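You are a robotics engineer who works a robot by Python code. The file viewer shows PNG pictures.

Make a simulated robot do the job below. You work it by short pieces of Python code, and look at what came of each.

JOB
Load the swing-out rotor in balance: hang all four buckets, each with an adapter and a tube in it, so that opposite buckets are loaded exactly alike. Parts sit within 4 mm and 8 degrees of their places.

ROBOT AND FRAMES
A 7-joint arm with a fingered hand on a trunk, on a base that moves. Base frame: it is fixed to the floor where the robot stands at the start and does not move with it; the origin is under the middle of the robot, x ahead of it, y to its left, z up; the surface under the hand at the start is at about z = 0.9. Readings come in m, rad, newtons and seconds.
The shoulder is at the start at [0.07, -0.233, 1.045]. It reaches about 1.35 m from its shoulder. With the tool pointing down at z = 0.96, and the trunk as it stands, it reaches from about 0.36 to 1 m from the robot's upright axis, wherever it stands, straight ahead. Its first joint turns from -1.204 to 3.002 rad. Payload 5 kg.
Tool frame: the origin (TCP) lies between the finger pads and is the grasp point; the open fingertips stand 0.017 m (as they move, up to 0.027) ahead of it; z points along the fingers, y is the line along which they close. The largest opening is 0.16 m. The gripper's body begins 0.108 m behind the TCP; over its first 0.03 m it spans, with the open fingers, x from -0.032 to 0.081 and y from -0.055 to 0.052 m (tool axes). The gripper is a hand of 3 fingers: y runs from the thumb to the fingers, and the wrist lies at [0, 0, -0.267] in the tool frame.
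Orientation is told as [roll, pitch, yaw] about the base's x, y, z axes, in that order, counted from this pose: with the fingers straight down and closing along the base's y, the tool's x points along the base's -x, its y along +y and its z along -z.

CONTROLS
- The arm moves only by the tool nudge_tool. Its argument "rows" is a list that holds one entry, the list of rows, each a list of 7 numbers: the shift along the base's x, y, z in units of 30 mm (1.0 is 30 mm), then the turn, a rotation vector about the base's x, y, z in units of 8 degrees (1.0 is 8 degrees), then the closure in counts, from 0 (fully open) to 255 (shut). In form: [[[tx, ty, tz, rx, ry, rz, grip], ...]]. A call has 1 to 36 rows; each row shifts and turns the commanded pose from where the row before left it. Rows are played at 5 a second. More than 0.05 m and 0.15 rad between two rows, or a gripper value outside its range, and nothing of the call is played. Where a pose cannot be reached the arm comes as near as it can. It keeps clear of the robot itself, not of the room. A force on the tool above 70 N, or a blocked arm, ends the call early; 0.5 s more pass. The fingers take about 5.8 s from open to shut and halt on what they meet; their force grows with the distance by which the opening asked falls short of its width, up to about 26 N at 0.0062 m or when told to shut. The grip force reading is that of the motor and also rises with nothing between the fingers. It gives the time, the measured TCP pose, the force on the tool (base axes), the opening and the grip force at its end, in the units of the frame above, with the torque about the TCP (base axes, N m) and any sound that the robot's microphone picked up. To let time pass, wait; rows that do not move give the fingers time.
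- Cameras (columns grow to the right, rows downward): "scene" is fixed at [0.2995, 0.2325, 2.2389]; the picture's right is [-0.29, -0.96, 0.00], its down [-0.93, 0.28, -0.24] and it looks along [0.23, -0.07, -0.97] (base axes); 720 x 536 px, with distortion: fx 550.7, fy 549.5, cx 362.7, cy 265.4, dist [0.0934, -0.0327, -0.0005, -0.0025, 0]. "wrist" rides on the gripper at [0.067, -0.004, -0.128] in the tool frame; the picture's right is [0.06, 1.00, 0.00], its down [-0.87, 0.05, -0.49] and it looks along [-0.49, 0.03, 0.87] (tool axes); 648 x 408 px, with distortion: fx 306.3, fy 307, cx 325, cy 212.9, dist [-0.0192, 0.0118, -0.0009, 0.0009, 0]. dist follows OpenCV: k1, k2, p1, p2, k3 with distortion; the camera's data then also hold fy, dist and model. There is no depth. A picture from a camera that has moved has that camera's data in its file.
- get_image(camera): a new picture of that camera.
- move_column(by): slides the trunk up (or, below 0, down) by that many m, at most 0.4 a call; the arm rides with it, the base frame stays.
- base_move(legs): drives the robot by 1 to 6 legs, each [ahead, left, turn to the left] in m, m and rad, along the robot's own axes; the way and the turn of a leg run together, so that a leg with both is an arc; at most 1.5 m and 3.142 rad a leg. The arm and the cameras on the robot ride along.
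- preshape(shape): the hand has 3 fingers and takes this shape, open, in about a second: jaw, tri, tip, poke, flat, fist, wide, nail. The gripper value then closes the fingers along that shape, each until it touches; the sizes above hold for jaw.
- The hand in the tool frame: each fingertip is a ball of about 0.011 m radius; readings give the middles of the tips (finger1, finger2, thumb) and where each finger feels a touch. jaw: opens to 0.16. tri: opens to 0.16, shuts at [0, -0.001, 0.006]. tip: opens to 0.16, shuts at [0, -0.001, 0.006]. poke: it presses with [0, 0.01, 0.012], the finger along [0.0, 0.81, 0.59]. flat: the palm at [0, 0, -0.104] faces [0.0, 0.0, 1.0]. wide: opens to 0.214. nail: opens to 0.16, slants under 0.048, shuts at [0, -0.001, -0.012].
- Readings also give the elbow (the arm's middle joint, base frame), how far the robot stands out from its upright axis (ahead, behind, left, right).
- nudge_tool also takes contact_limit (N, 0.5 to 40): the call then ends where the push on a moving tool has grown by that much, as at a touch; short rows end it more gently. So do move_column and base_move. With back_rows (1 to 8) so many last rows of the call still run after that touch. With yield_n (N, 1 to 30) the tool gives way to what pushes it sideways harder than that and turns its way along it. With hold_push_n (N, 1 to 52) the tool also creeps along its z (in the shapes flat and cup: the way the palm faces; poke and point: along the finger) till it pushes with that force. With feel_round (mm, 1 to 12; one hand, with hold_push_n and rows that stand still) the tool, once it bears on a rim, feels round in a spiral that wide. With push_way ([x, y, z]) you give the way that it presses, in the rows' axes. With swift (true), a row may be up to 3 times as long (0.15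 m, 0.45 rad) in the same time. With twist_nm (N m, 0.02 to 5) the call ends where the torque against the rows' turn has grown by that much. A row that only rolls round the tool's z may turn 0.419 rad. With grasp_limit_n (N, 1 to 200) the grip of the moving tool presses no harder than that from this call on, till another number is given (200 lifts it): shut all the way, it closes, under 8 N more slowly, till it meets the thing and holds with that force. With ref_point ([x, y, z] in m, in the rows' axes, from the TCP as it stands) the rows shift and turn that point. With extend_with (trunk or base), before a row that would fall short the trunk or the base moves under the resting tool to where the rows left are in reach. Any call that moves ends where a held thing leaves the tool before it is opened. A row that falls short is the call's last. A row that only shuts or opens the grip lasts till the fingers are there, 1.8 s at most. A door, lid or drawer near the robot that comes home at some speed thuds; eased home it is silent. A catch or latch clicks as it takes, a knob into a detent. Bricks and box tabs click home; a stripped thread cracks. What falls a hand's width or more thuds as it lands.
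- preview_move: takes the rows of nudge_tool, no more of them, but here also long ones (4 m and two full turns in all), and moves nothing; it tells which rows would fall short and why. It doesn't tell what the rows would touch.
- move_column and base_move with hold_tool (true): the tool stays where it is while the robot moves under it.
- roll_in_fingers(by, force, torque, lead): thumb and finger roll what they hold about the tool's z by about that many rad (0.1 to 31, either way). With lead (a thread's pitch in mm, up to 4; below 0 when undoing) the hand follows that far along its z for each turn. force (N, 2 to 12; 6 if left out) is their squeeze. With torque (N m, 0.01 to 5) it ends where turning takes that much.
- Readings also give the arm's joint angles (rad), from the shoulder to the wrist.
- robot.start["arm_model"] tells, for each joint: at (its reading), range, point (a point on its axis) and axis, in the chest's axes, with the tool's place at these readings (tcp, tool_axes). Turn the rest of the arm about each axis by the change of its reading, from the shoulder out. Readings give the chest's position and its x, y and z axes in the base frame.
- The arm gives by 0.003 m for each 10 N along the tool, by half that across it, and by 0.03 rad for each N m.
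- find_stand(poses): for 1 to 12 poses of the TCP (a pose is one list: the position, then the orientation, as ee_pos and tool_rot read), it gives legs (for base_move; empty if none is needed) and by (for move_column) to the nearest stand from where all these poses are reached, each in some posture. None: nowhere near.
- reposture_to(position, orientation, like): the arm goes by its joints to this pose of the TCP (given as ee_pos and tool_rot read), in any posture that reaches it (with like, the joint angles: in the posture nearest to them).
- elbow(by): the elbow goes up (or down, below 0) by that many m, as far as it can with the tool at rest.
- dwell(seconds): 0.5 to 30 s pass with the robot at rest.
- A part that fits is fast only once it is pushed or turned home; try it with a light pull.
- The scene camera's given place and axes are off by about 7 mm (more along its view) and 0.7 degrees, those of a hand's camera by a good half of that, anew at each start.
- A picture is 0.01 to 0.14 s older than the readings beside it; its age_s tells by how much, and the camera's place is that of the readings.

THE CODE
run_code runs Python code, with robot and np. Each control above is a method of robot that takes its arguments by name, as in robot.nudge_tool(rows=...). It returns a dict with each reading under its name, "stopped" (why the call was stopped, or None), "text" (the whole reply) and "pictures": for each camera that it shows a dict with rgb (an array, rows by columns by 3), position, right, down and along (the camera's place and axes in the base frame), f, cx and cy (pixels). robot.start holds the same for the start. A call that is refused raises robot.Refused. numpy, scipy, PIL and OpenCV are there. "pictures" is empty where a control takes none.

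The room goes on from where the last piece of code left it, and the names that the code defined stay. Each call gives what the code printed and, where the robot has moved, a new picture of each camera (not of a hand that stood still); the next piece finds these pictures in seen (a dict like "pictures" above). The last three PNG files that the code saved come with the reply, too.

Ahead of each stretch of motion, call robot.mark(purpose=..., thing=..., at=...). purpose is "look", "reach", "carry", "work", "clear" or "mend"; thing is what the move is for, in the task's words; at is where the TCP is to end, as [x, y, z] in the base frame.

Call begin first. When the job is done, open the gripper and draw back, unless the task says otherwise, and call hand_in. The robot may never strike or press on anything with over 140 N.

Request:
begin()

```text
The code runs in /workdir/runs/start0.
time_s: 0.0
ee_pos: [0.6598, -0.2194, 1.2754]
tool_rot: [0.001, 0.001, 0.0]
wrist_force: [-0.5, 0.1, 0.3]
wrist_torque: [0.0, 0.0, -0.02]
grip_width: 0.1598
gripper_force: 0.1
shape: jaw
fingertips: [[0.0149, 0.0911, 0.0065], [-0.0156, 0.0902, 0.0068], [-0.0003, -0.0925, 0.0049]]
joint angles: [2.883, 0.293, -2.517, 1.569, -1.461, 1.18, 0.696]
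elbow: [0.2369, -0.373, 1.5643]
trunk travel left (down, up): [-0.435, 0.505]
robot x, y, heading: [-0.0022, 0.003, -0.0]
stands out: [0.72, 0.28, 0.28, 0.474]
chest position: [0.0043, -0.0033, 1.0445]
chest axes: [[1.0, 0.0, -0.0031], [0.0, 1.0, 0.003], [0.0031, -0.003, 1.0]]
at 0 s; pictures: scene, wrist
```

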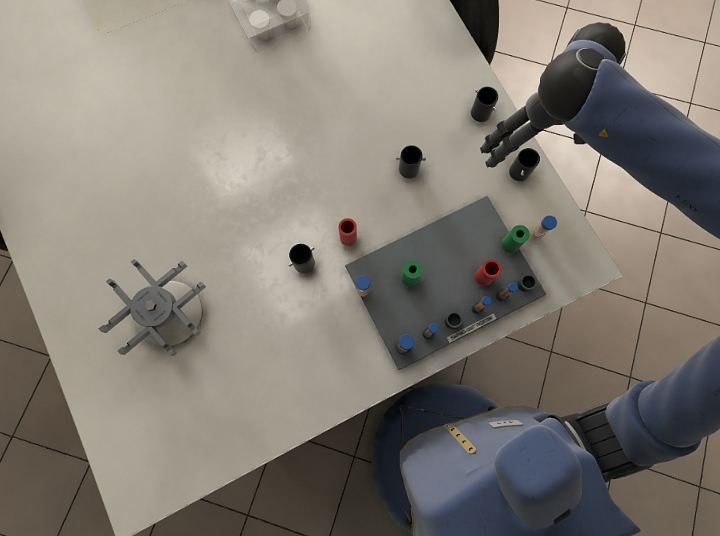

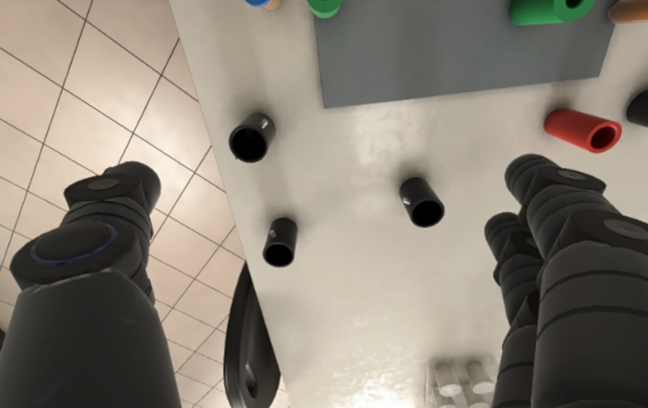

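```python
import cv2, json
from PIL import Image
print({k:(v if k not in('pictures',) else None) for k,v in robot.start.items()})
P=robot.start['pictures']
for c in P:
    print(c,{k:v for k,v in P[c].items() if k!='rgb'})
def crop(img,x0,y0,x1,y1,s,name):
    im=Image.fromarray(np.asarray(img).astype(np.uint8)).crop((x0,y0,x1,y1)).resize(((x1-x0)*s,(y1-y0)*s),Image.BICUBIC)
    im.save(name)
crop(P['scene']['rgb'],330,180,580,380,5,'a.png')
crop(P['scene']['rgb'],85,245,225,370,8,'b.png')
crop(P['scene']['rgb'],380,70,560,200,6,'c.png')
```

```text
{'stopped': None, 'text': 'time_s: 0.0\nee_pos: [0.6598, -0.2194, 1.2754]\ntool_rot: [0.001, 0.001, 0.0]\nwrist_force: [-0.5, 0.1, 0.3]\nwrist_torque: [0.0, 0.0, -0.02]\ngrip_width: 0.1598\ngripper_force: 0.1\nshape: jaw\nfingertips: [[0.0149, 0.0911, 0.0065], [-0.0156, 0.0902, 0.0068], [-0.0003, -0.0925, 0.0049]]\njoint angles: [2.883, 0.293, -2.517, 1.569, -1.461, 1.18, 0.696]\nelbow: [0.2369, -0.373, 1.5643]\ntrunk travel left (down, up): [-0.435, 0.505]\nrobot x, y, heading: [-0.0022, 0.003, -0.0]\nstands out: [0.72, 0.28, 0.28, 0.474]\nchest position: [0.0043, -0.0033, 1.0445]\nchest axes: [[1.0, 0.0, -0.0031], [0.0, 1.0, 0.003], [0.0031, -0.003, 1.0]]', 'time_s': 0.0, 'ee_pos': [0.6598, -0.2194, 1.2754], 'tool_rot': [0.001, 0.001, 0.0], 'wrist_force': [-0.5, 0.1, 0.3], 'wrist_torque': [0.0, 0.0, -0.02], 'grip_width': 0.1598, 'gripper_force': 0.1, 'shape': 'jaw', 'fingertips': [[0.0149, 0.0911, 0.0065], [-0.0156, 0.0902, 0.0068], [-0.0003, -0.0925, 0.0049]], 'joint angles': [2.883, 0.293, -2.517, 1.569, -1.461, 1.18, 0.696], 'elbow': [0.2369, -0.373, 1.5643], 'trunk travel left (down, up)': [-0.435, 0.505], 'robot x, y, heading': [-0.0022, 0.003, -0.0], 'stands out': [0.72, 0.28, 0.28, 0.474], 'chest position': [0.0043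, -0.0033, 1.0445], 'chest axes': [[1.0, 0.0, -0.0031], [0.0, 1.0, 0.003], [0.0031, -0.003, 1.0]], 'pictures': None, 'arm_model': {'at': [2.88416, 0.29304, -2.51676, 1.56835, -1.46154, 1.18054, 0.69586], 'range': [[-1.15192, 2.96706], [-0.40143, 2.56563], [-2.56563, 2.56563], [0.03491, 2.51327], [-1.46608, 1.46608], [-2.00713, 2.00713], [-3.00197, 3.00197]], 'point': [[0.0667, -0.1421, 0.0012], [0.0667, -0.2301, 0.0014], [0.1073, -0.2783, 0.1577], [0.2332, -0.3696, 0.5207], [0.5935, -0.1433, 0.5387], [0.6495, -0.2103, 0.5035], [0.6498, -0.2106, 0.4485]], 'axis': [[0.0, -1.0, 0.003], [0.9678, -0.0008, -0.2516], [0.2409, -0.286, 0.9274], [-0.5072, 0.7776, 0.3716], [0.2389, -0.2874, 0.9275], [0.7678, 0.6407, 0.0008], [0.0052, -0.005, -1.0]], 'slides': [False, False, False, False, False, False, False], 'tcp': [0.6509, -0.2117, 0.2367], 'tool_axes': [[-1.0, 0.0005, -0.0052], [0.0005, 1.0, -0.005], [0.0052, -0.005, -1.0]]}}
scene {'position': array([0.2995, 0.2325, 2.2389]), 'right': array([-0.2894, -0.9572,  0.    ]), 'down': array([-0.9293,  0.2809, -0.2397]), 'along': array([ 0.2294, -0.0694, -0.9709]), 'f': 550.7, 'cx': 362.7, 'cy': 265.4, 'fy': 549.5, 'dist': array([ 0.0934, -0.0327, -0.0005, -0.0025,  0.    ]), 'model': 'radial', 'age_s': 0.064}
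wrist {'position': array([ 0.592 , -0.2249,  1.4037]), 'right': array([-6.110e-02,  9.981e-01,  1.000e-04]), 'down': array([0.87  , 0.0533, 0.4903]), 'along': array([ 0.4894,  0.0301, -0.8716]), 'f': 306.3, 'cx': 325.0, 'cy': 212.9, 'fy': 307.0, 'dist': array([-0.0192,  0.0118, -0.0009,  0.0009,  0.    ]), 'model': 'radial', 'age_s': 0.032}
at 0 s; pictures: a.png, b.png, c.png
```

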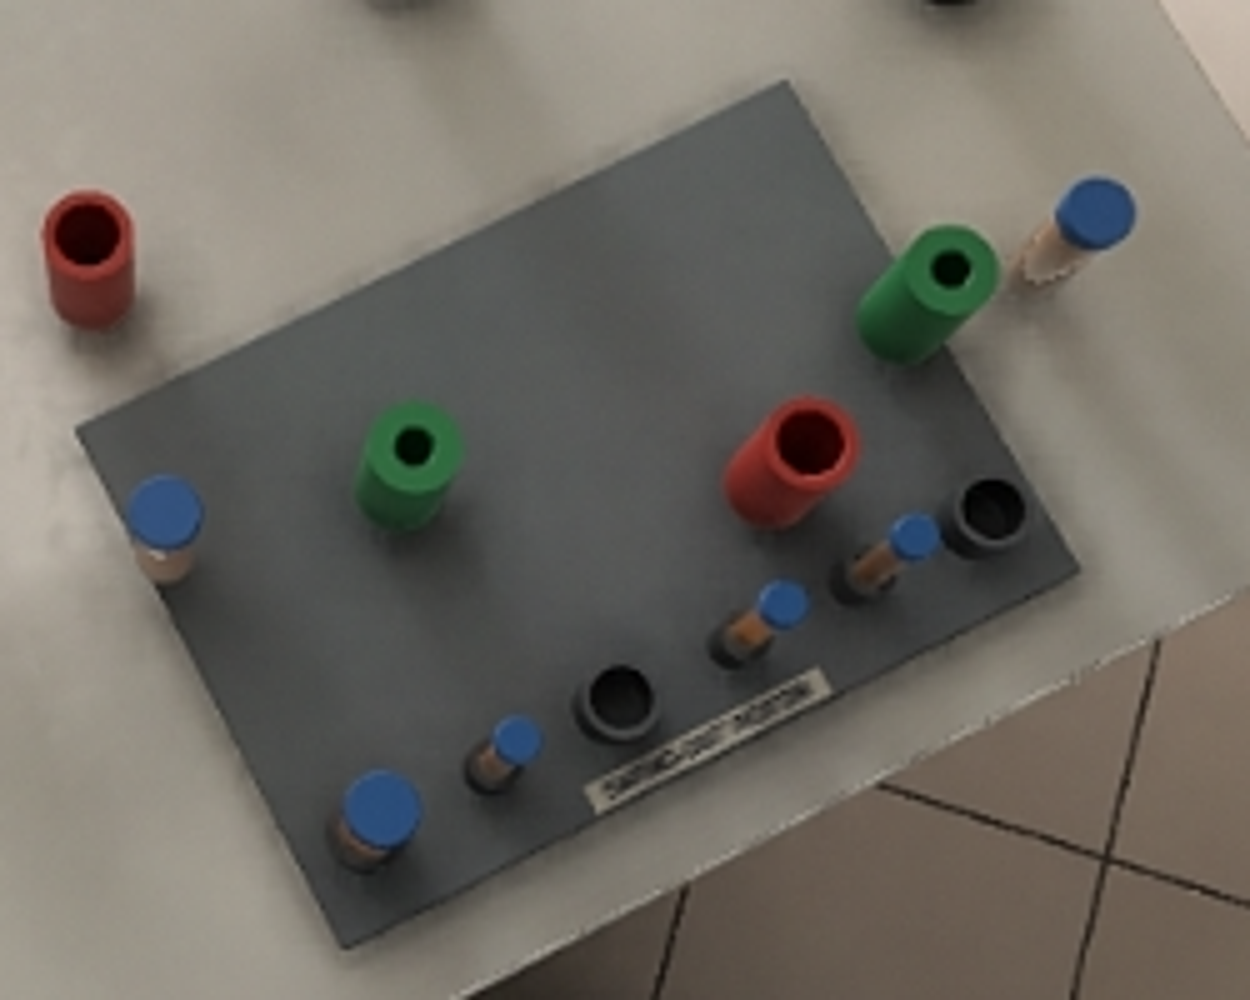

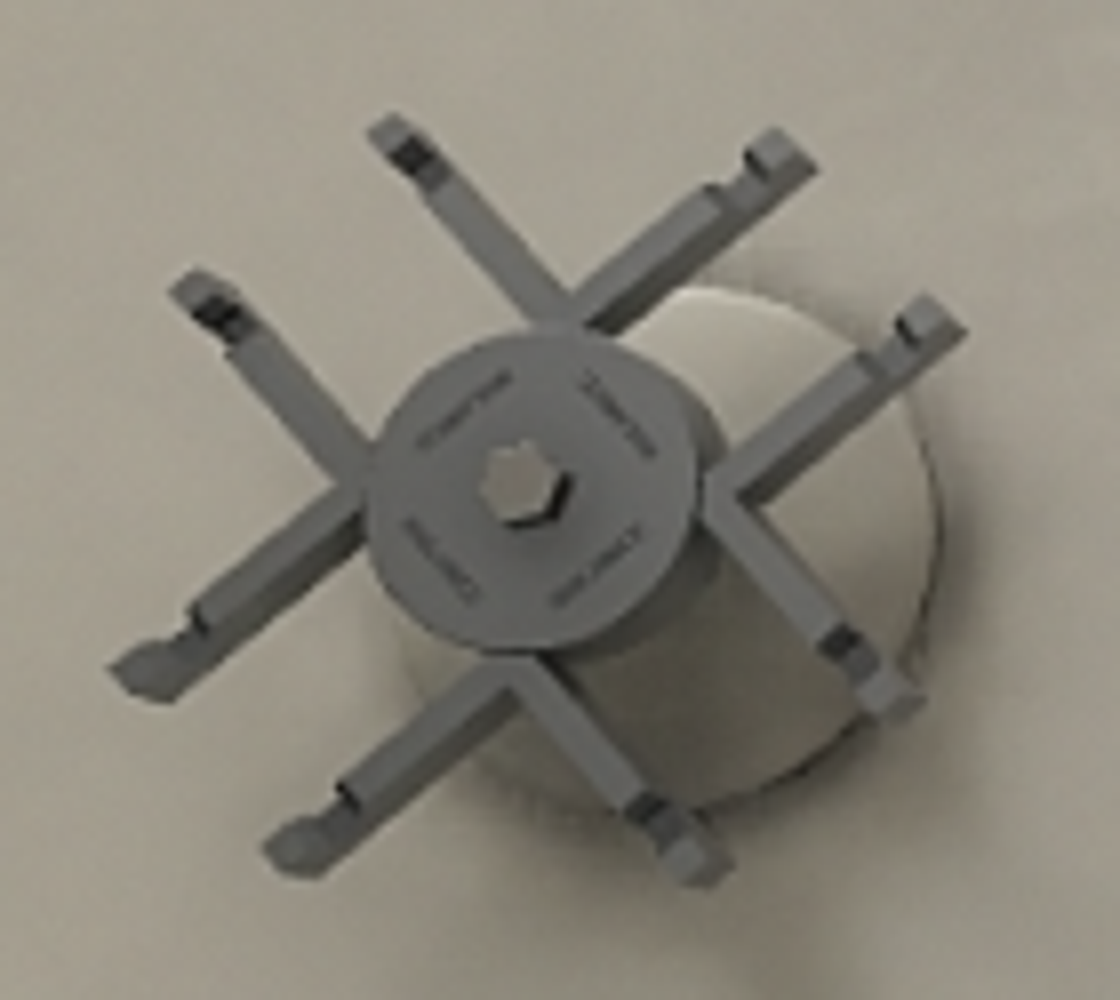

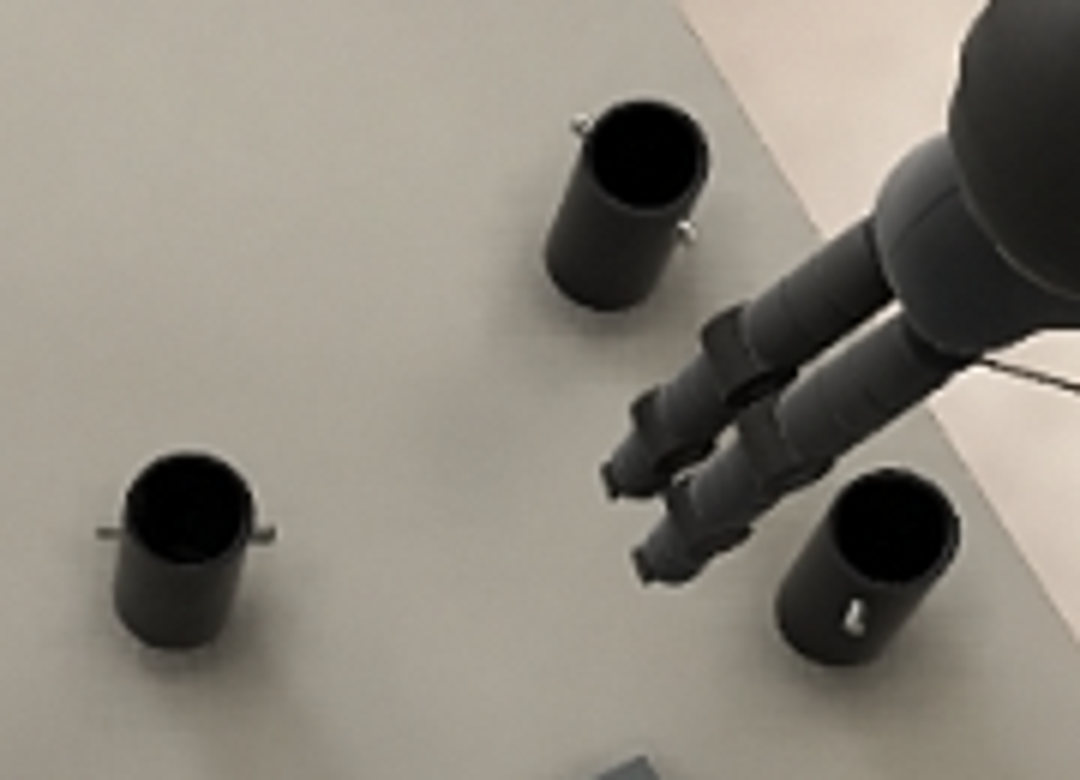

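```python
S=[robot.get_image(camera='scene')['pictures']['scene'] for i in range(6)]
W=[robot.get_image(camera='wrist')['pictures']['wrist'] for i in range(6)]
print([np.abs(S[i]['rgb'].astype(float)-S[0]['rgb']).mean() for i in range(6)])
print([np.abs(W[i]['rgb'].astype(float)-W[0]['rgb']).mean() for i in range(6)])
S0=dict(S[0]); S0['rgb']=np.mean([s['rgb'] for s in S],0)
W0=dict(W[0]); W0['rgb']=np.mean([s['rgb'] for s in W],0)
crop(S0['rgb'],460,205,570,325,10,'a.png')
crop(S0['rgb'],340,255,470,365,10,'b.png')
crop(W0['rgb'],200,0,648,280,3,'c.png')
```

```text
[np.float64(0.0), np.float64(0.7978570688225539), np.float64(0.7985299198452184), np.float64(0.7990835751796572), np.float64(0.7990136124930901), np.float64(0.7983131218905473)]
[np.float64(0.0), np.float64(1.9164699830549503), np.float64(0.9924415496651335), np.float64(5.817280924715566), np.float64(1.4229126321310417), np.float64(0.8286936173646413)]
at 0 s; pictures: a.png, b.png, c.png
```

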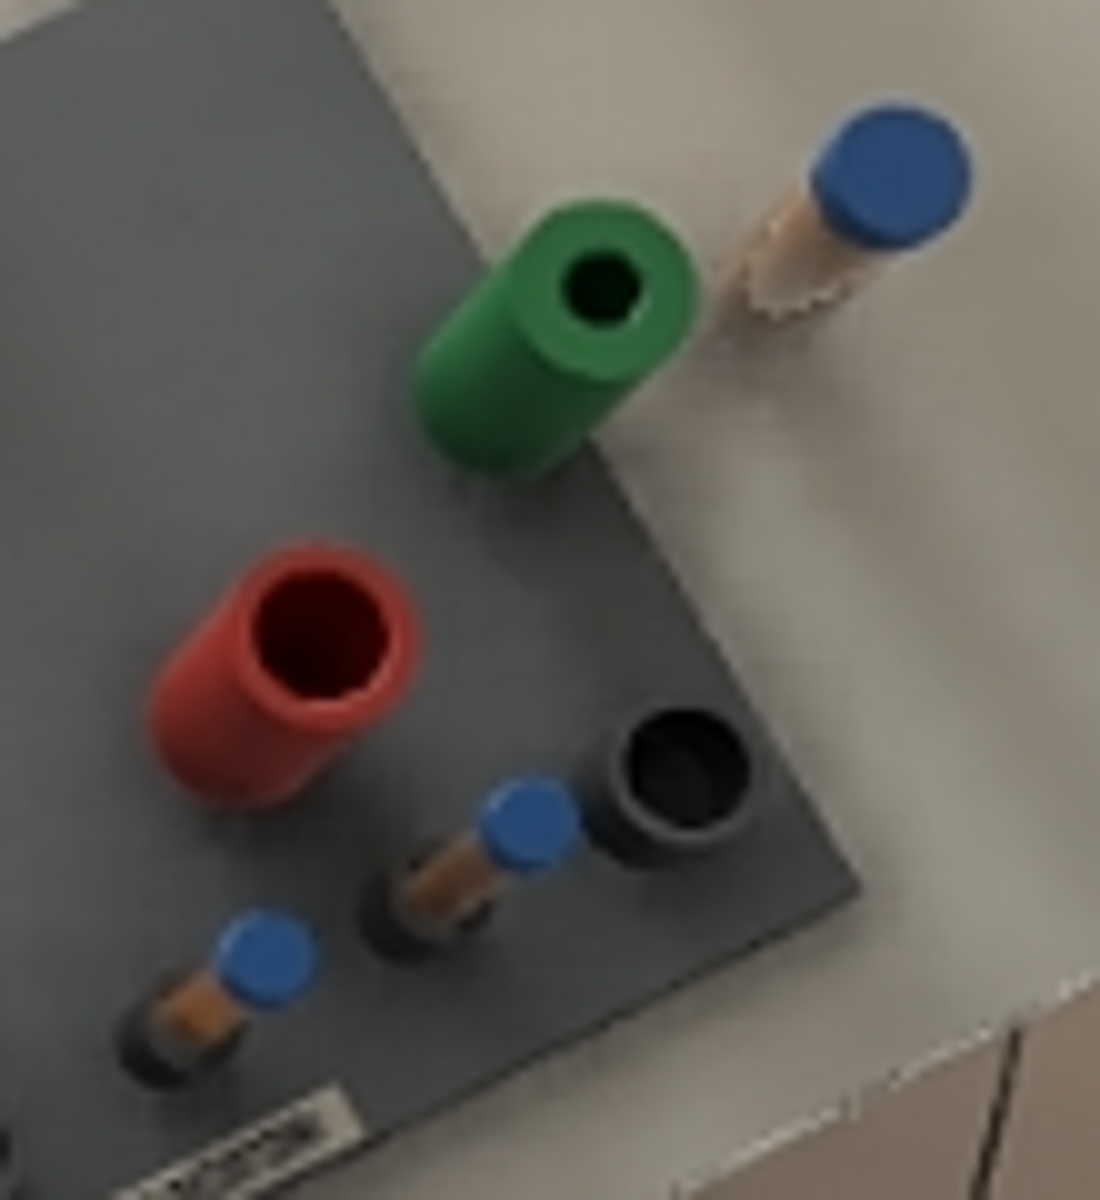

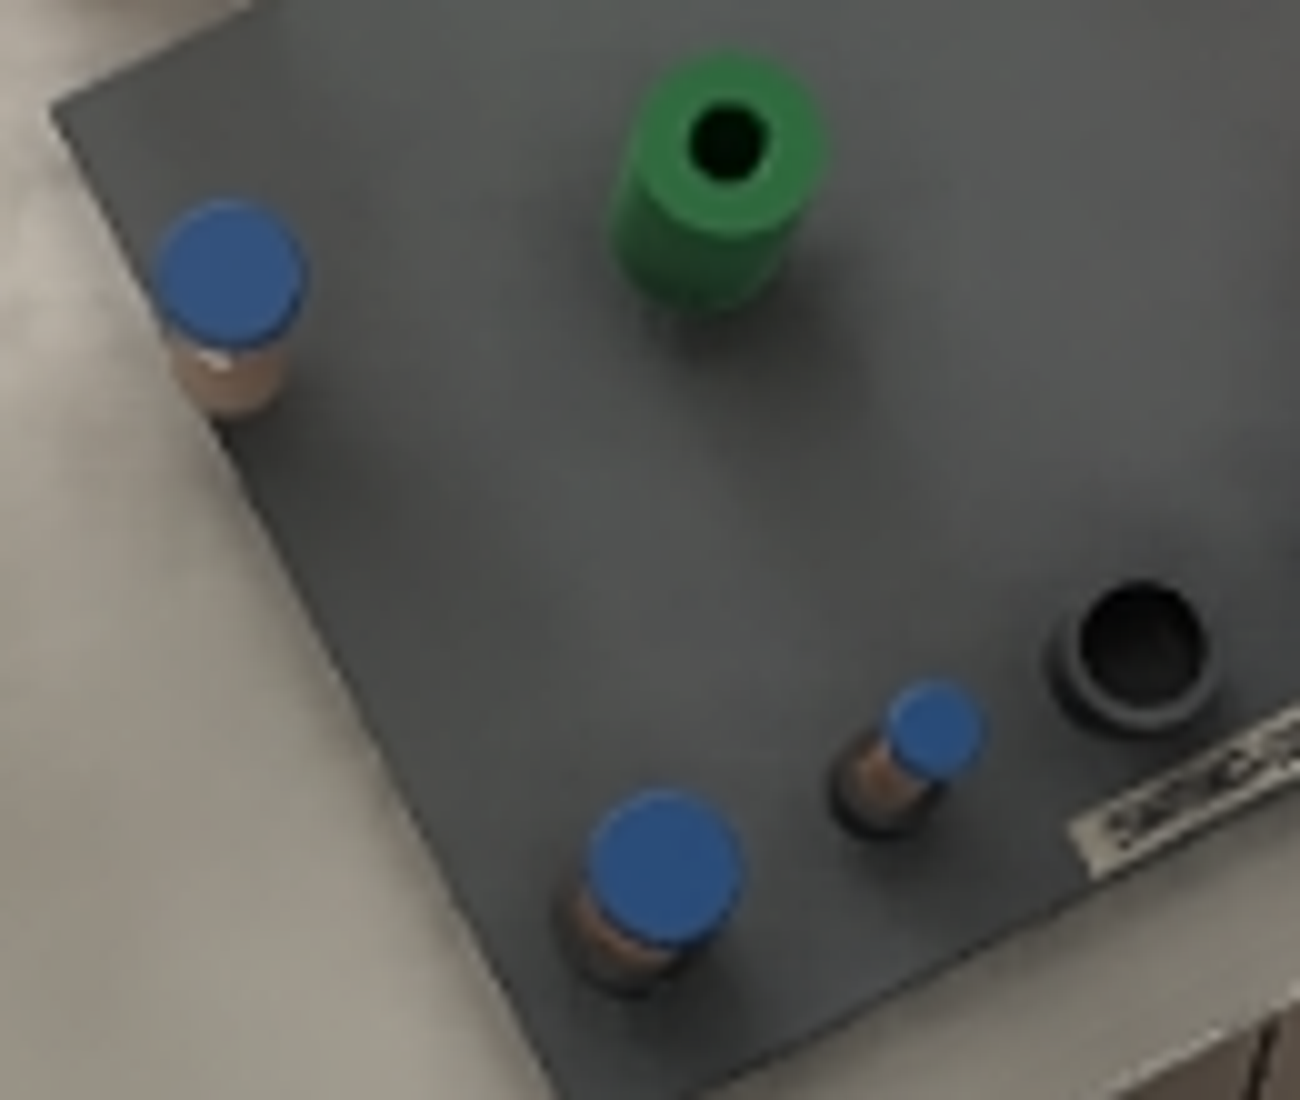

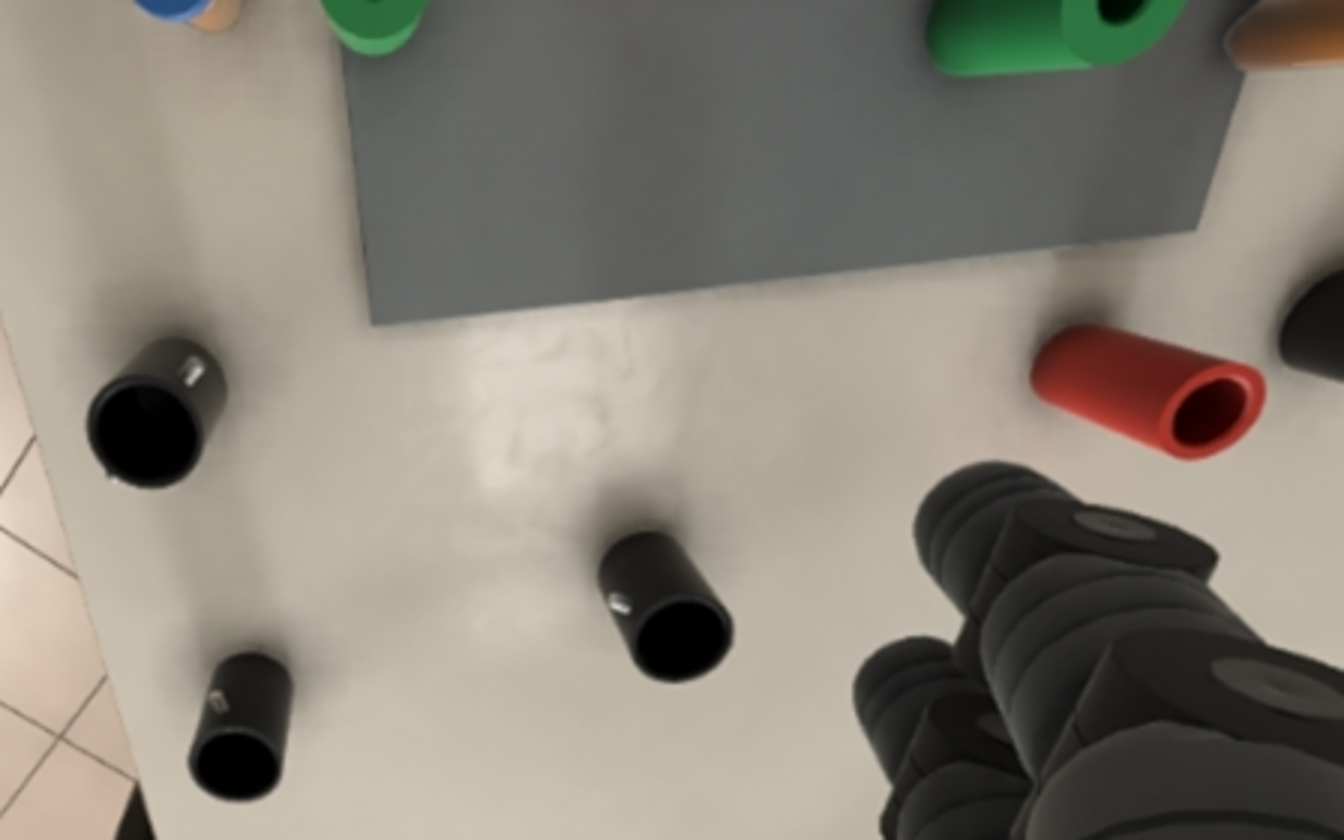

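```python
from scipy.spatial.transform import Rotation as Rot
from scipy.optimize import least_squares
np.set_printoptions(precision=4,suppress=True,linewidth=160)
def KD(c): return np.array([[c['f'],0,c['cx']],[0,c['fy'],c['cy']],[0,0,1.]]),np.array(c['dist'],float)
def RC(c):
    R=np.array([c['right'],c['down'],c['along']],float).T
    u,_,vt=np.linalg.svd(R); return u@vt
def ray(c,uv):
    K,D=KD(c); n=cv2.undistortPoints(np.array(uv,float).reshape(-1,1,2),K,D).reshape(-1,2)
    d=(RC(c)@np.c_[n,np.ones(len(n))].T).T
    d/=np.linalg.norm(d,axis=1)[:,None]
    return d[0] if np.ndim(uv)==1 else d
def onz(c,uv,z):
    d=ray(c,uv); p=np.array(c['position'])
    return p+d*((z-p[2])/d[...,2])[...,None] if np.ndim(uv)>1 else p+d*(z-p[2])/d[2]
def proj(c,X):
    X=np.array(X,float); q=(X.reshape(-1,3)-c['position'])@RC(c)
    x=q[:,0]/q[:,2]; y=q[:,1]/q[:,2]; k1,k2,p1,p2,k3=c['dist']; r=x*x+y*y
    g=1+k1*r+k2*r*r+k3*r**3
    xd=x*g+2*p1*x*y+p2*(r+2*x*x); yd=y*g+p1*(r+2*y*y)+2*p2*x*y
    o=np.c_[c['f']*xd+c['cx'],c['fy']*yd+c['cy']]
    return o[0] if X.ndim==1 else o
def tri(obs):
    A=np.zeros((3,3));b=np.zeros(3)
    for c,uv in obs:
        d=ray(c,uv);M=np.eye(3)-np.outer(d,d);A+=M;b+=M@c['position']
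    X=np.linalg.solve(A,b)
    return X,[np.round(proj(c,X)-uv,1) for c,uv in obs]
def un(x0,y0,s,p): return np.array([x0+p[0]/s-0.5,y0+p[1]/s-0.5])
sa=lambda *p:un(330,180,5,p); sb=lambda *p:un(85,245,8,p); sc=lambda *p:un(380,70,6,p); wc=lambda *p:un(200,0,3,p)
pairs={'matFR':(sa(787,79),wc(371,325)),'matFL':(sa(76,430),wc(1197,230)),
'B1top':(sc(188,507),wc(682,639)),'B2top':(sc(646,154),wc(236,764)),'B3top':(sc(895,526),wc(146,430)),
'R1top':(sa(88,234),wc(1211,410))}
for k,(a,b) in pairs.items(): print(k,*tri([(S0,a),(W0,b)]))
for k,p,z in [('matNR',sa(1080,570),.903),('matNL',sa(345,949),.903),('G1',sa(413,446),.99),('G2',sa(951,269),.99),('R2',sa(810,442),.99),('L1',sa(165,511),1.02),('L2',sa(1098,211),1.02),('L3',sa(383,807),1.02),('s1',sa(517,739),1.02),('s2',sa(784,602),1.02),('s3',sa(915,536),1.02),('hub',sb(532,490),1.05),('base',sb(670,548),.92),('tc1',(622,276),.9),('tc2',(133,536),.9),('tc3',(114,536),.9),('tc4',(0,232),.9),('tc5',(450,0),.9)]:
    print(k,onz(S0,np.array(p,float),z))
crop(S0['rgb'],270,205,380,290,10,'a.png')
```

```text
matFR [ 0.6894 -0.2198  0.9152] [array([1.7, 2.4]), array([1.3, 5. ])]
matFL [0.6183 0.1794 0.9174] [array([1.2, 2.1]), array([-0.4,  4.4])]
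B1top [ 0.8248 -0.0507  0.9845] [array([0.3, 2.9]), array([-1. ,  4.3])]
B2top [ 0.937  -0.2916  0.9578] [array([-0.8,  1.6]), array([-1.5,  1.8])]
B3top [ 0.7285 -0.3216  0.9916] [array([1.5, 3. ]), array([1.1, 6. ])]
R1top [0.6858 0.1513 1.0032] [array([1.1, 2.7]), array([-0.8,  5.3])]
matNR [ 0.4176 -0.271   0.903 ]
matNL [0.3461 0.1292 0.903 ]
G1 [0.5537 0.0353 0.99  ]
G2 [ 0.5622 -0.2335  0.99  ]
R2 [ 0.5022 -0.1418  0.99  ]
L1 [0.5512 0.1568 1.02  ]
L2 [ 0.5626 -0.2962  1.02  ]
L3 [0.3956 0.1035 1.02  ]
s1 [0.4071 0.0375 1.02  ]
s2 [ 0.4312 -0.0963  1.02  ]
s3 [ 0.4428 -0.1626  1.02  ]
hub [0.6263 0.6093 1.05  ]
base [0.633  0.6156 0.92  ]
tc1 [ 0.4058 -0.4648  0.9   ]
tc2 [0.1796 0.788  0.9   ]
tc3 [0.1922 0.8262 0.9   ]
tc4 [0.9536 0.9628 0.9   ]
tc5 [ 1.2736 -0.3163  0.9   ]
at 0 s; pictures: a.png
```

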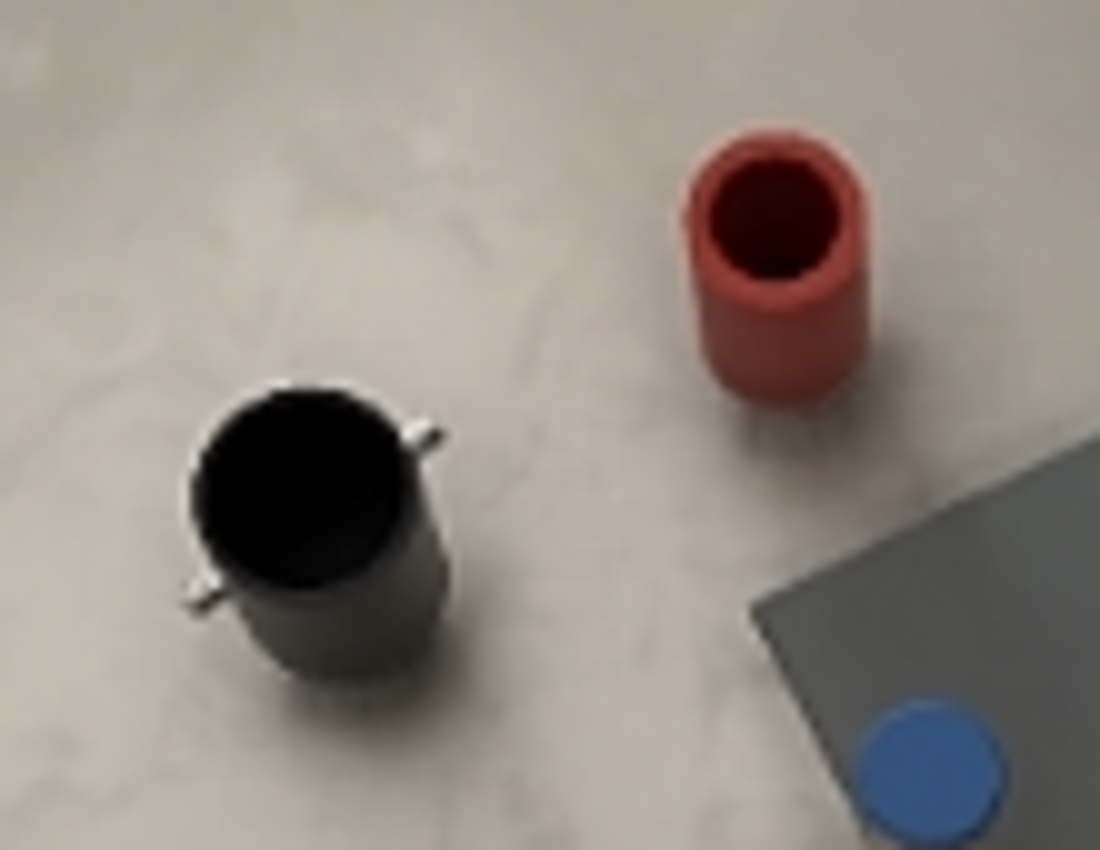

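```python
N={'A1':sb(415,160),'A2':sb(217,317),'B1':sb(735,185),'B2':sb(888,352),'C1':sb(855,662),'C2':sb(662,825),'D1':sb(325,815),'D2':sb(172,640)}
NP={k:onz(S0,v,1.03) for k,v in N.items()}
cen=np.mean(list(NP.values()),0);print(cen)
for k in 'ABCD':
    m=(NP[k+'1']+NP[k+'2'])/2;d=m-cen
    print(k,m,np.linalg.norm(d),np.degrees(np.arctan2(d[1],d[0])),np.linalg.norm(NP[k+'1']-NP[k+'2']))
sd=lambda *p:un(270,205,10,p)
for k,a,b in [('B1',sc(96,533),sc(276,535)),('B2',sc(573,121),sc(694,238)),('B4',sd(186,607),sd(442,428))]:
    A=onz(S0,a,.97);B=onz(S0,b,.97);d=A-B;print(k,(A+B)/2,np.linalg.norm(d),np.degrees(np.arctan2(d[1],d[0])))
p0=np.array(robot.start['ee_pos'])
def pv(p,yaw):
    d=(np.array(p)-p0)/.03
    return robot.preview_move(rows=[[[*d,0,0,yaw/8,0]]])['text']
for k in 'ABCD':
    m=(NP[k+'1']+NP[k+'2'])/2;d=m-cen;a=np.degrees(np.arctan2(d[1],d[0]))
    for yaw in (a-90,a+90):
        yaw=(yaw+130)%360-130
        print(k,round(yaw),pv(m+[0,0,.12],yaw))
```

```text
[0.6313 0.6147 1.03  ]
A [0.7183 0.6568 1.03  ] 0.09668369048564415 25.8498405260501 0.06583333426454002
B [0.6711 0.5307 1.03  ] 0.09291772908593025 -64.656821289684 0.0658376050683784
C [0.5459 0.5719 1.03  ] 0.09550688284772758 -153.434214255045 0.0643704173583952
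D [0.5899 0.6992 1.03  ] 0.09410817962880794 116.07060895791129 0.06541071918352497
B1 [ 0.8272 -0.0512  0.97  ] 0.07443317548058864 72.36240382962333
B2 [ 0.925  -0.2809  0.97  ] 0.07306172824101499 24.63854136329631
B4 [0.6634 0.2758 0.97  ] 0.07412093877114125 109.75329844456265
A -64 would fall short: row 1 (row 1: the arm would meet the robot's body; short by 0.421 m and 0.541 rad; no clear posture reaches the last pose from here; it does with the base 0.0 m ahead and 0.3 to the left and the trunk moved by 0.15; with extend_with the robot looks for a place from which the rows are in reach)
fingertips at the last pose, as now bent (base frame): [[0.791, 0.711, 1.145], [0.804, 0.684, 1.145], [0.633, 0.618, 1.147]]
A 116 would fall short: row 1 (row 1: the arm would meet the robot's body; short by 0.415 m and 0.942 rad; no clear posture reaches the last pose from here; it does with the base 0.0 m ahead and 0.3 to the left and the trunk moved by 0.15; with extend_with the robot looks for a place from which the rows are in reach)
fingertips at the last pose, as now bent (base frame): [[0.642, 0.605, 1.145], [0.629, 0.632, 1.145], [0.799, 0.698, 1.147]]
B 205 would fall short: row 1 (row 1: the arm would meet the robot's body; short by 0.261 m and 1.222 rad; no clear posture reaches the last pose from here; it does with the base 0.0 m ahead and 0.2 to the left and the trunk moved by 0.15; it does with the tool turned by [0.489, -0.175, 0.0] rad about the base axes; with extend_with the robot looks for a place from which the rows are in reach)
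fingertips at the last pose, as now bent (base frame): [[0.721, 0.457, 1.145], [0.694, 0.444, 1.145], [0.63, 0.615, 1.147]]
B 25 would fall short: row 1 (row 1: the arm would meet the robot's body; short by 0.267 m and 0.157 rad; no clear posture reaches the last pose from here; it does with the base 0.141 m ahead and 0.141 to the left and the trunk moved by 0.15; it does with the tool turned by [0.489, -0.175, 0.0] rad about the base axes; with extend_with the robot looks for a place from which the rows are in reach)
fingertips at the last pose, as now bent (base frame): [[0.617, 0.607, 1.145], [0.644, 0.62, 1.145], [0.708, 0.449, 1.147]]
C 117 would fall short: row 1 (row 1: the arm would meet the robot's body; short by 0.25 m and 0.628 rad; no clear posture reaches the last pose from here; it does with the base 0.0 m ahead and 0.2 to the left and the trunk moved by 0.15; with extend_with the robot looks for a place from which the rows are in reach)
fingertips at the last pose, as now bent (base frame): [[0.47, 0.52, 1.145], [0.456, 0.546, 1.145], [0.626, 0.614, 1.147]]
C -63 would fall short: row 1 (row 1: the arm would meet the robot's body; short by 0.258 m and 0.367 rad; no clear posture reaches the last pose from here; it does with the base 0.0 m ahead and 0.2 to the left and the trunk moved by 0.15; with extend_with the robot looks for a place from which the rows are in reach)
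fingertips at the last pose, as now bent (base frame): [[0.617, 0.627, 1.145], [0.631, 0.6, 1.145], [0.461, 0.532, 1.147]]
D 26 would fall short: row 1 (row 1: the arm would meet the robot's body; short by 0.411 m and 0.209 rad; no clear posture reaches the last pose from here; it does with the base 0.0 m ahead and 0.3 to the left and the trunk moved by 0.15; with extend_with the robot looks for a place from which the rows are in reach)
fingertips at the last pose, as now bent (base frame): [[0.535, 0.775, 1.145], [0.562, 0.788, 1.145], [0.628, 0.618, 1.147]]
D 206 would fall short: row 1 (row 1: the arm would meet the robot's body; short by 0.405 m and 1.571 rad; no clear posture reaches the last pose from here; it does with the base 0.0 m ahead and 0.3 to the left and the trunk moved by 0.3; with extend_with the robot looks for a place from which the rows are in reach)
fingertips at the last pose, as now bent (base frame): [[0.641, 0.626, 1.145], [0.614, 0.613, 1.145], [0.547, 0.783, 1.147]]
at 0 s; pictures: scene, wrist
```

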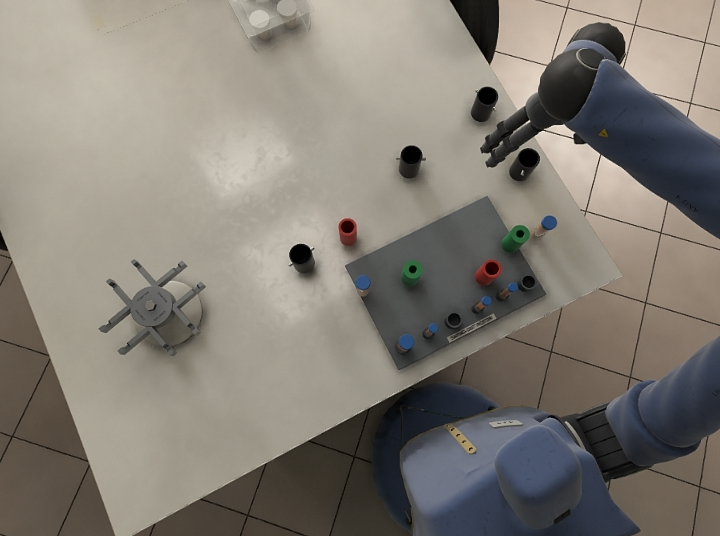

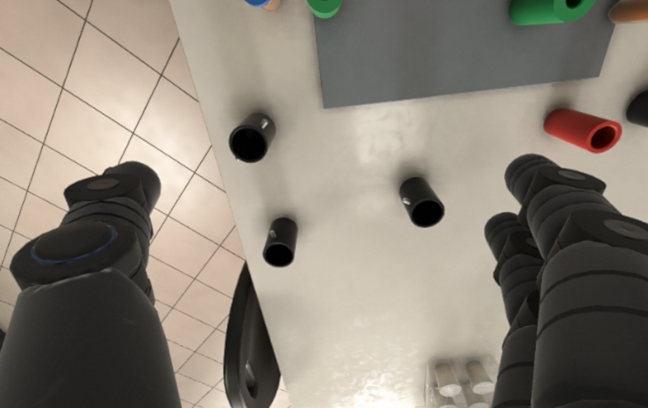

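```python
r=np.radians
slots=[[.718,.657,1.05,0,0,r(116)],[.671,.531,1.05,0,0,r(25)],[.546,.572,1.05,0,0,r(116)],[.59,.70,1.05,0,0,r(26)]]
slots_hi=[[s[0],s[1],1.16]+s[3:] for s in slots]
bk=[[.827,-.051,.98,0,0,r(72)],[.925,-.281,.98,0,0,r(25)],[.73,-.32,.98,0,0,r(-22)],[.663,.276,.98,0,0,r(110)]]
print(robot.find_stand(poses=slots+slots_hi+bk)['text'])
print(robot.find_stand(poses=slots+slots_hi)['text'])
for nm,p in [('G2',[.562,-.233]),('R2',[.5,-.14]),('G1',[.554,.035]),('R1',[.686,.151]),('L1',[.551,.157]),('L3',[.396,.1]),('s1',[.407,.037]),('s3',[.443,-.163]),('B1',[.827,-.05]),('B2',[.925,-.28]),('B4',[.663,.276])]:
    for z in (1.0,1.15):
        for yaw in (0,90):
            t=pv(p+[z],yaw).split('\n')[0]
            print(nm,z,yaw,t[:250])
```

```text
legs: [[0.0, 0.225, 0.0], [0.0, 0.0, 0.262]]
by: 0.2
legs: [[0.0, 0.375, 0.0]]
by: 0.1
G2 1.0 0 every row is in reach
G2 1.0 90 every row is in reach
G2 1.15 0 every row is in reach
G2 1.15 90 every row is in reach
R2 1.0 0 every row is in reach
R2 1.0 90 every row is in reach
R2 1.15 0 every row is in reach
R2 1.15 90 every row is in reach
G1 1.0 0 every row is in reach
G1 1.0 90 every row is in reach
G1 1.15 0 every row is in reach
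G1 1.15 90 every row is in reach
R1 1.0 0 every row is in reach
R1 1.0 90 every row is in reach
R1 1.15 0 every row is in reach
R1 1.15 90 every row is in reach
L1 1.0 0 every row is in reach
L1 1.0 90 every row is in reach
L1 1.15 0 every row is in reach
L1 1.15 90 every row is in reach
L3 1.0 0 every row is in reach
L3 1.0 90 every row is in reach
L3 1.15 0 every row is in reach
L3 1.15 90 every row is in reach
s1 1.0 0 every row is in reach
s1 1.0 90 every row is in reach
s1 1.15 0 every row is in reach
s1 1.15 90 every row is in reach
s3 1.0 0 every row is in reach
s3 1.0 90 every row is in reach
s3 1.15 0 every row is in reach
s3 1.15 90 every row is in reach
B1 1.0 0 every row is in reach
B1 1.0 90 every row is in reach
B1 1.15 0 every row is in reach
B1 1.15 90 every row is in reach
B2 1.0 0 every row is in reach
B2 1.0 90 every row is in reach
B2 1.15 0 would fall short: row 1 (row 1: joint 3, 5 at its end (1 is at the shoulder); short by 0.076 m and 0.017 rad; the last pose is in reach with the trunk moved by 0.05 m; with extend_with the robot looks for a place from which the rows are in reach)
B2 1.15 90 would fall short: row 1 (row 1: joint 3, 5 at its end (1 is at the shoulder); short by 0.073 m and 0.384 rad; the last pose is in reach with the trunk moved by 0.05 m; with extend_with the robot looks for a place from which the rows are in reach)
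B4 1.0 0 every row is in reach
B4 1.0 90 every row is in reach
B4 1.15 0 every row is in reach
B4 1.15 90 every row is in reach
at 0 s; pictures: scene, wrist
```

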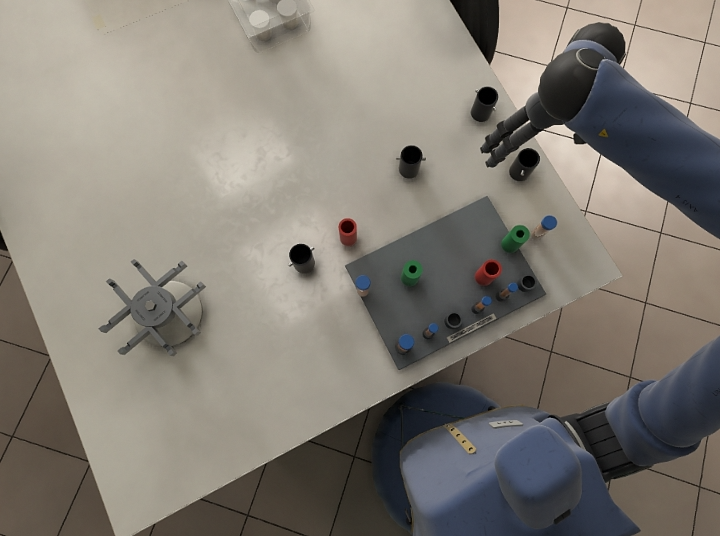

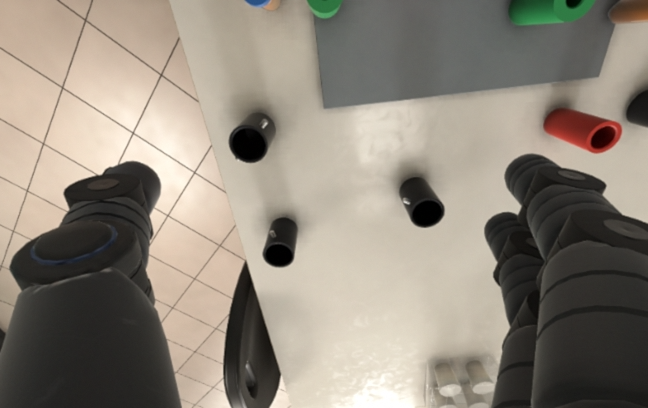

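```python
import time
def test_stand(sx,sy,h,dz,seq):
    c,s=np.cos(r(h)),np.sin(r(h)); rows=[];pp=p0.copy();py=0
    for x,y,z,yaw in seq:
        q=np.array([c*(x-sx)+s*(y-sy),-s*(x-sx)+c*(y-sy),z-dz]);yw=yaw-h
        rows.append([*((q-pp)/.03),0,0,(yw-py)/8,0]);pp=q;py=yw
    return robot.preview_move(rows=[rows])['text'].split('\n')[0]
tests={'B2':[(.94,-.29,1.17,25),(.94,-.29,.97,25)],'B2b':[(.94,-.29,1.17,90),(.94,-.29,.97,90)],'B3':[(.73,-.33,1.17,90),(.73,-.33,.97,-22)],'L2':[(.56,-.3,1.17,90),(.56,-.3,1.0,90)],
'L3':[(.39,.1,1.17,90),(.39,.1,1.0,90)],
'A':[(.66,.3,1.17,90),(.73,.67,1.17,116),(.73,.67,1.04,116)],'A-':[(.66,.3,1.17,0),(.73,.67,1.17,-64),(.73,.67,1.04,-64)],'D':[(.66,.3,1.17,26),(.59,.72,1.17,26),(.59,.72,1.04,26)],'C':[(.66,.3,1.17,90),(.54,.57,1.17,116),(.54,.57,1.04,116)],'B+':[(.66,.3,1.17,116),(.67,.53,1.17,205),(.67,.53,1.04,205)]}
t0=time.time()
for t,h,dz in [(.15,35,.25),(.2,25,.25),(.2,35,.25),(.25,20,.25),(.25,30,.25),(.1,45,.25),(.2,30,.35),(0,50,.25)]:
    sx,sy=-.177*t,.984*t
    out=[]
    for k,v in tests.items():
        x=test_stand(sx,sy,h,dz,v)
        if not x.startswith('every'): out.append(k+':'+x[17:130])
    print(t,h,dz,*out,sep='\n   ')
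print(time.time()-t0)
```

```text
0.15
   35
   0.25
   B2: row 1, 2 (row 1: joint 3, 5 at its end (1 is at the shoulder); short by 0.64 m and 0.157 rad; another posture of
   B2b: row 1, 2 (row 1: joint 3, 5 at its end (1 is at the shoulder); short by 0.64 m and 0.768 rad; another posture of
   B3: row 1, 2 (row 1: joint 1, 3, 5 at its end (1 is at the shoulder); short by 0.614 m and 0.768 rad; another postur
   L2: row 1, 2 (row 1: joint 1, 5 at its end (1 is at the shoulder); short by 0.611 m and 0.785 rad; another posture o
   L3: row 1, 2 (row 1: joint 1, 4 at its end (1 is at the shoulder); short by 0.132 m and 0.244 rad; the last pose is 
0.2
   25
   0.25
   B2: row 1, 2 (row 1: joint 3, 5 at its end (1 is at the shoulder); short by 0.559 m and 0.017 rad; another posture o
   B2b: row 1, 2 (row 1: joint 3, 5 at its end (1 is at the shoulder); short by 0.559 m and 0.873 rad; another posture o
   B3: row 1, 2 (row 1: joint 1, 3, 5 at its end (1 is at the shoulder); short by 0.521 m and 0.82 rad; another posture
   L2: row 1, 2 (row 1: joint 1, 5 at its end (1 is at the shoulder); short by 0.522 m and 0.855 rad; another posture o
   L3: row 1, 2 (row 1: joint 1, 4 at its end (1 is at the shoulder); short by 0.107 m and 0.244 rad; the last pose is 
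0.2
   35
   0.25
   B2: row 1, 2 (row 1: joint 3, 5 at its end (1 is at the shoulder); short by 0.687 m and 0.157 rad; another posture o
   B2b: row 1, 2 (row 1: joint 3, 5 at its end (1 is at the shoulder); short by 0.687 m and 0.785 rad; another posture o
   B3: row 1, 2 (row 1: joint 1, 3, 5 at its end (1 is at the shoulder); short by 0.668 m and 0.785 rad; another postur
   L2: row 1, 2 (row 1: joint 1, 5 at its end (1 is at the shoulder); short by 0.661 m and 0.82 rad; another posture of
   L3: row 1, 2 (row 1: joint 1, 4 at its end (1 is at the shoulder); short by 0.147 m and 0.262 rad; the last pose is 
0.25
   20
   0.25
   B2: row 1, 2 (row 1: joint 3, 5 at its end (1 is at the shoulder); short by 0.541 m and 0.087 rad; another posture o
   B2b: row 1, 2 (row 1: joint 3, 5 at its end (1 is at the shoulder); short by 0.541 m and 0.908 rad; another posture o
   B3: row 1, 2 (row 1: joint 3, 5 at its end (1 is at the shoulder); short by 0.512 m and 0.89 rad; another posture of
   L2: row 1, 2 (row 1: joint 1, 3, 5 at its end (1 is at the shoulder); short by 0.491 m and 0.89 rad; another posture
   L3: row 1, 2 (row 1: joint 1, 4 at its end (1 is at the shoulder); short by 0.095 m and 0.244 rad; the last pose is 
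0.25
   30
   0.25
   B2: row 1, 2 (row 1: joint 3, 5 at its end (1 is at the shoulder); short by 0.678 m and 0.087 rad; another posture o
   B2b: row 1, 2 (row 1: joint 3, 5 at its end (1 is at the shoulder); short by 0.678 m and 0.873 rad; another posture o
   B3: row 1, 2 (row 1: joint 1, 3, 5 at its end (1 is at the shoulder); short by 0.64 m and 0.838 rad; another posture
   L2: row 1, 2 (row 1: joint 1, 5 at its end (1 is at the shoulder); short by 0.644 m and 0.873 rad; another posture o
   L3: row 1, 2 (row 1: joint 1, 4 at its end (1 is at the shoulder); short by 0.138 m and 0.279 rad; the last pose is 
0.1
   45
   0.25
   B2: row 1, 2 (row 1: joint 1, 3, 5 at its end (1 is at the shoulder); short by 0.701 m and 0.297 rad; another postur
   B2b: row 1, 2 (row 1: joint 1, 3, 5 at its end (1 is at the shoulder); short by 0.701 m and 0.646 rad; another postur
   B3: row 1, 2 (row 1: joint 1, 5 at its end (1 is at the shoulder); short by 0.706 m and 0.663 rad; another posture o
   L2: row 1, 2 (row 1: joint 1, 5 at its end (1 is at the shoulder); short by 0.681 m and 0.681 rad; another posture o
   L3: row 1, 2 (row 1: joint 1, 4 at its end (1 is at the shoulder); short by 0.151 m and 0.227 rad; the last pose is 
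0.2
   30
   0.35
   B2: row 1, 2 (row 1: joint 3, 5 at its end (1 is at the shoulder); short by 0.621 m and 0.07 rad; another posture of
   B2b: row 1, 2 (row 1: joint 3, 5 at its end (1 is at the shoulder); short by 0.621 m and 0.768 rad; another posture o
   B3: row 1, 2 (row 1: joint 1, 3, 5 at its end (1 is at the shoulder); short by 0.584 m and 0.75 rad; another posture
   L2: row 1, 2 (row 1: joint 1, 5 at its end (1 is at the shoulder); short by 0.596 m and 0.785 rad; another posture o
   L3: row 1, 2 (row 1: joint 1, 4 at its end (1 is at the shoulder); short by 0.189 m and 0.349 rad; the last pose is 
0
   50
   0.25
   B2: row 1, 2 (row 1: joint 1, 3, 5 at its end (1 is at the shoulder); short by 0.664 m and 0.349 rad; another postur
   B2b: row 1, 2 (row 1: joint 1, 3, 5 at its end (1 is at the shoulder); short by 0.664 m and 0.576 rad; another postur
   B3: row 1, 2 (row 1: joint 1, 5 at its end (1 is at the shoulder); short by 0.667 m and 0.576 rad; another posture o
   L2: row 1, 2 (row 1: joint 1, 5 at its end (1 is at the shoulder); short by 0.633 m and 0.576 rad; the last pose is 
   L3: row 1, 2 (row 1: joint 1, 4 at its end (1 is at the shoulder); short by 0.121 m and 0.175 rad; the last pose is 
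24.557374000549316
at 0 s; pictures: scene, wrist
```

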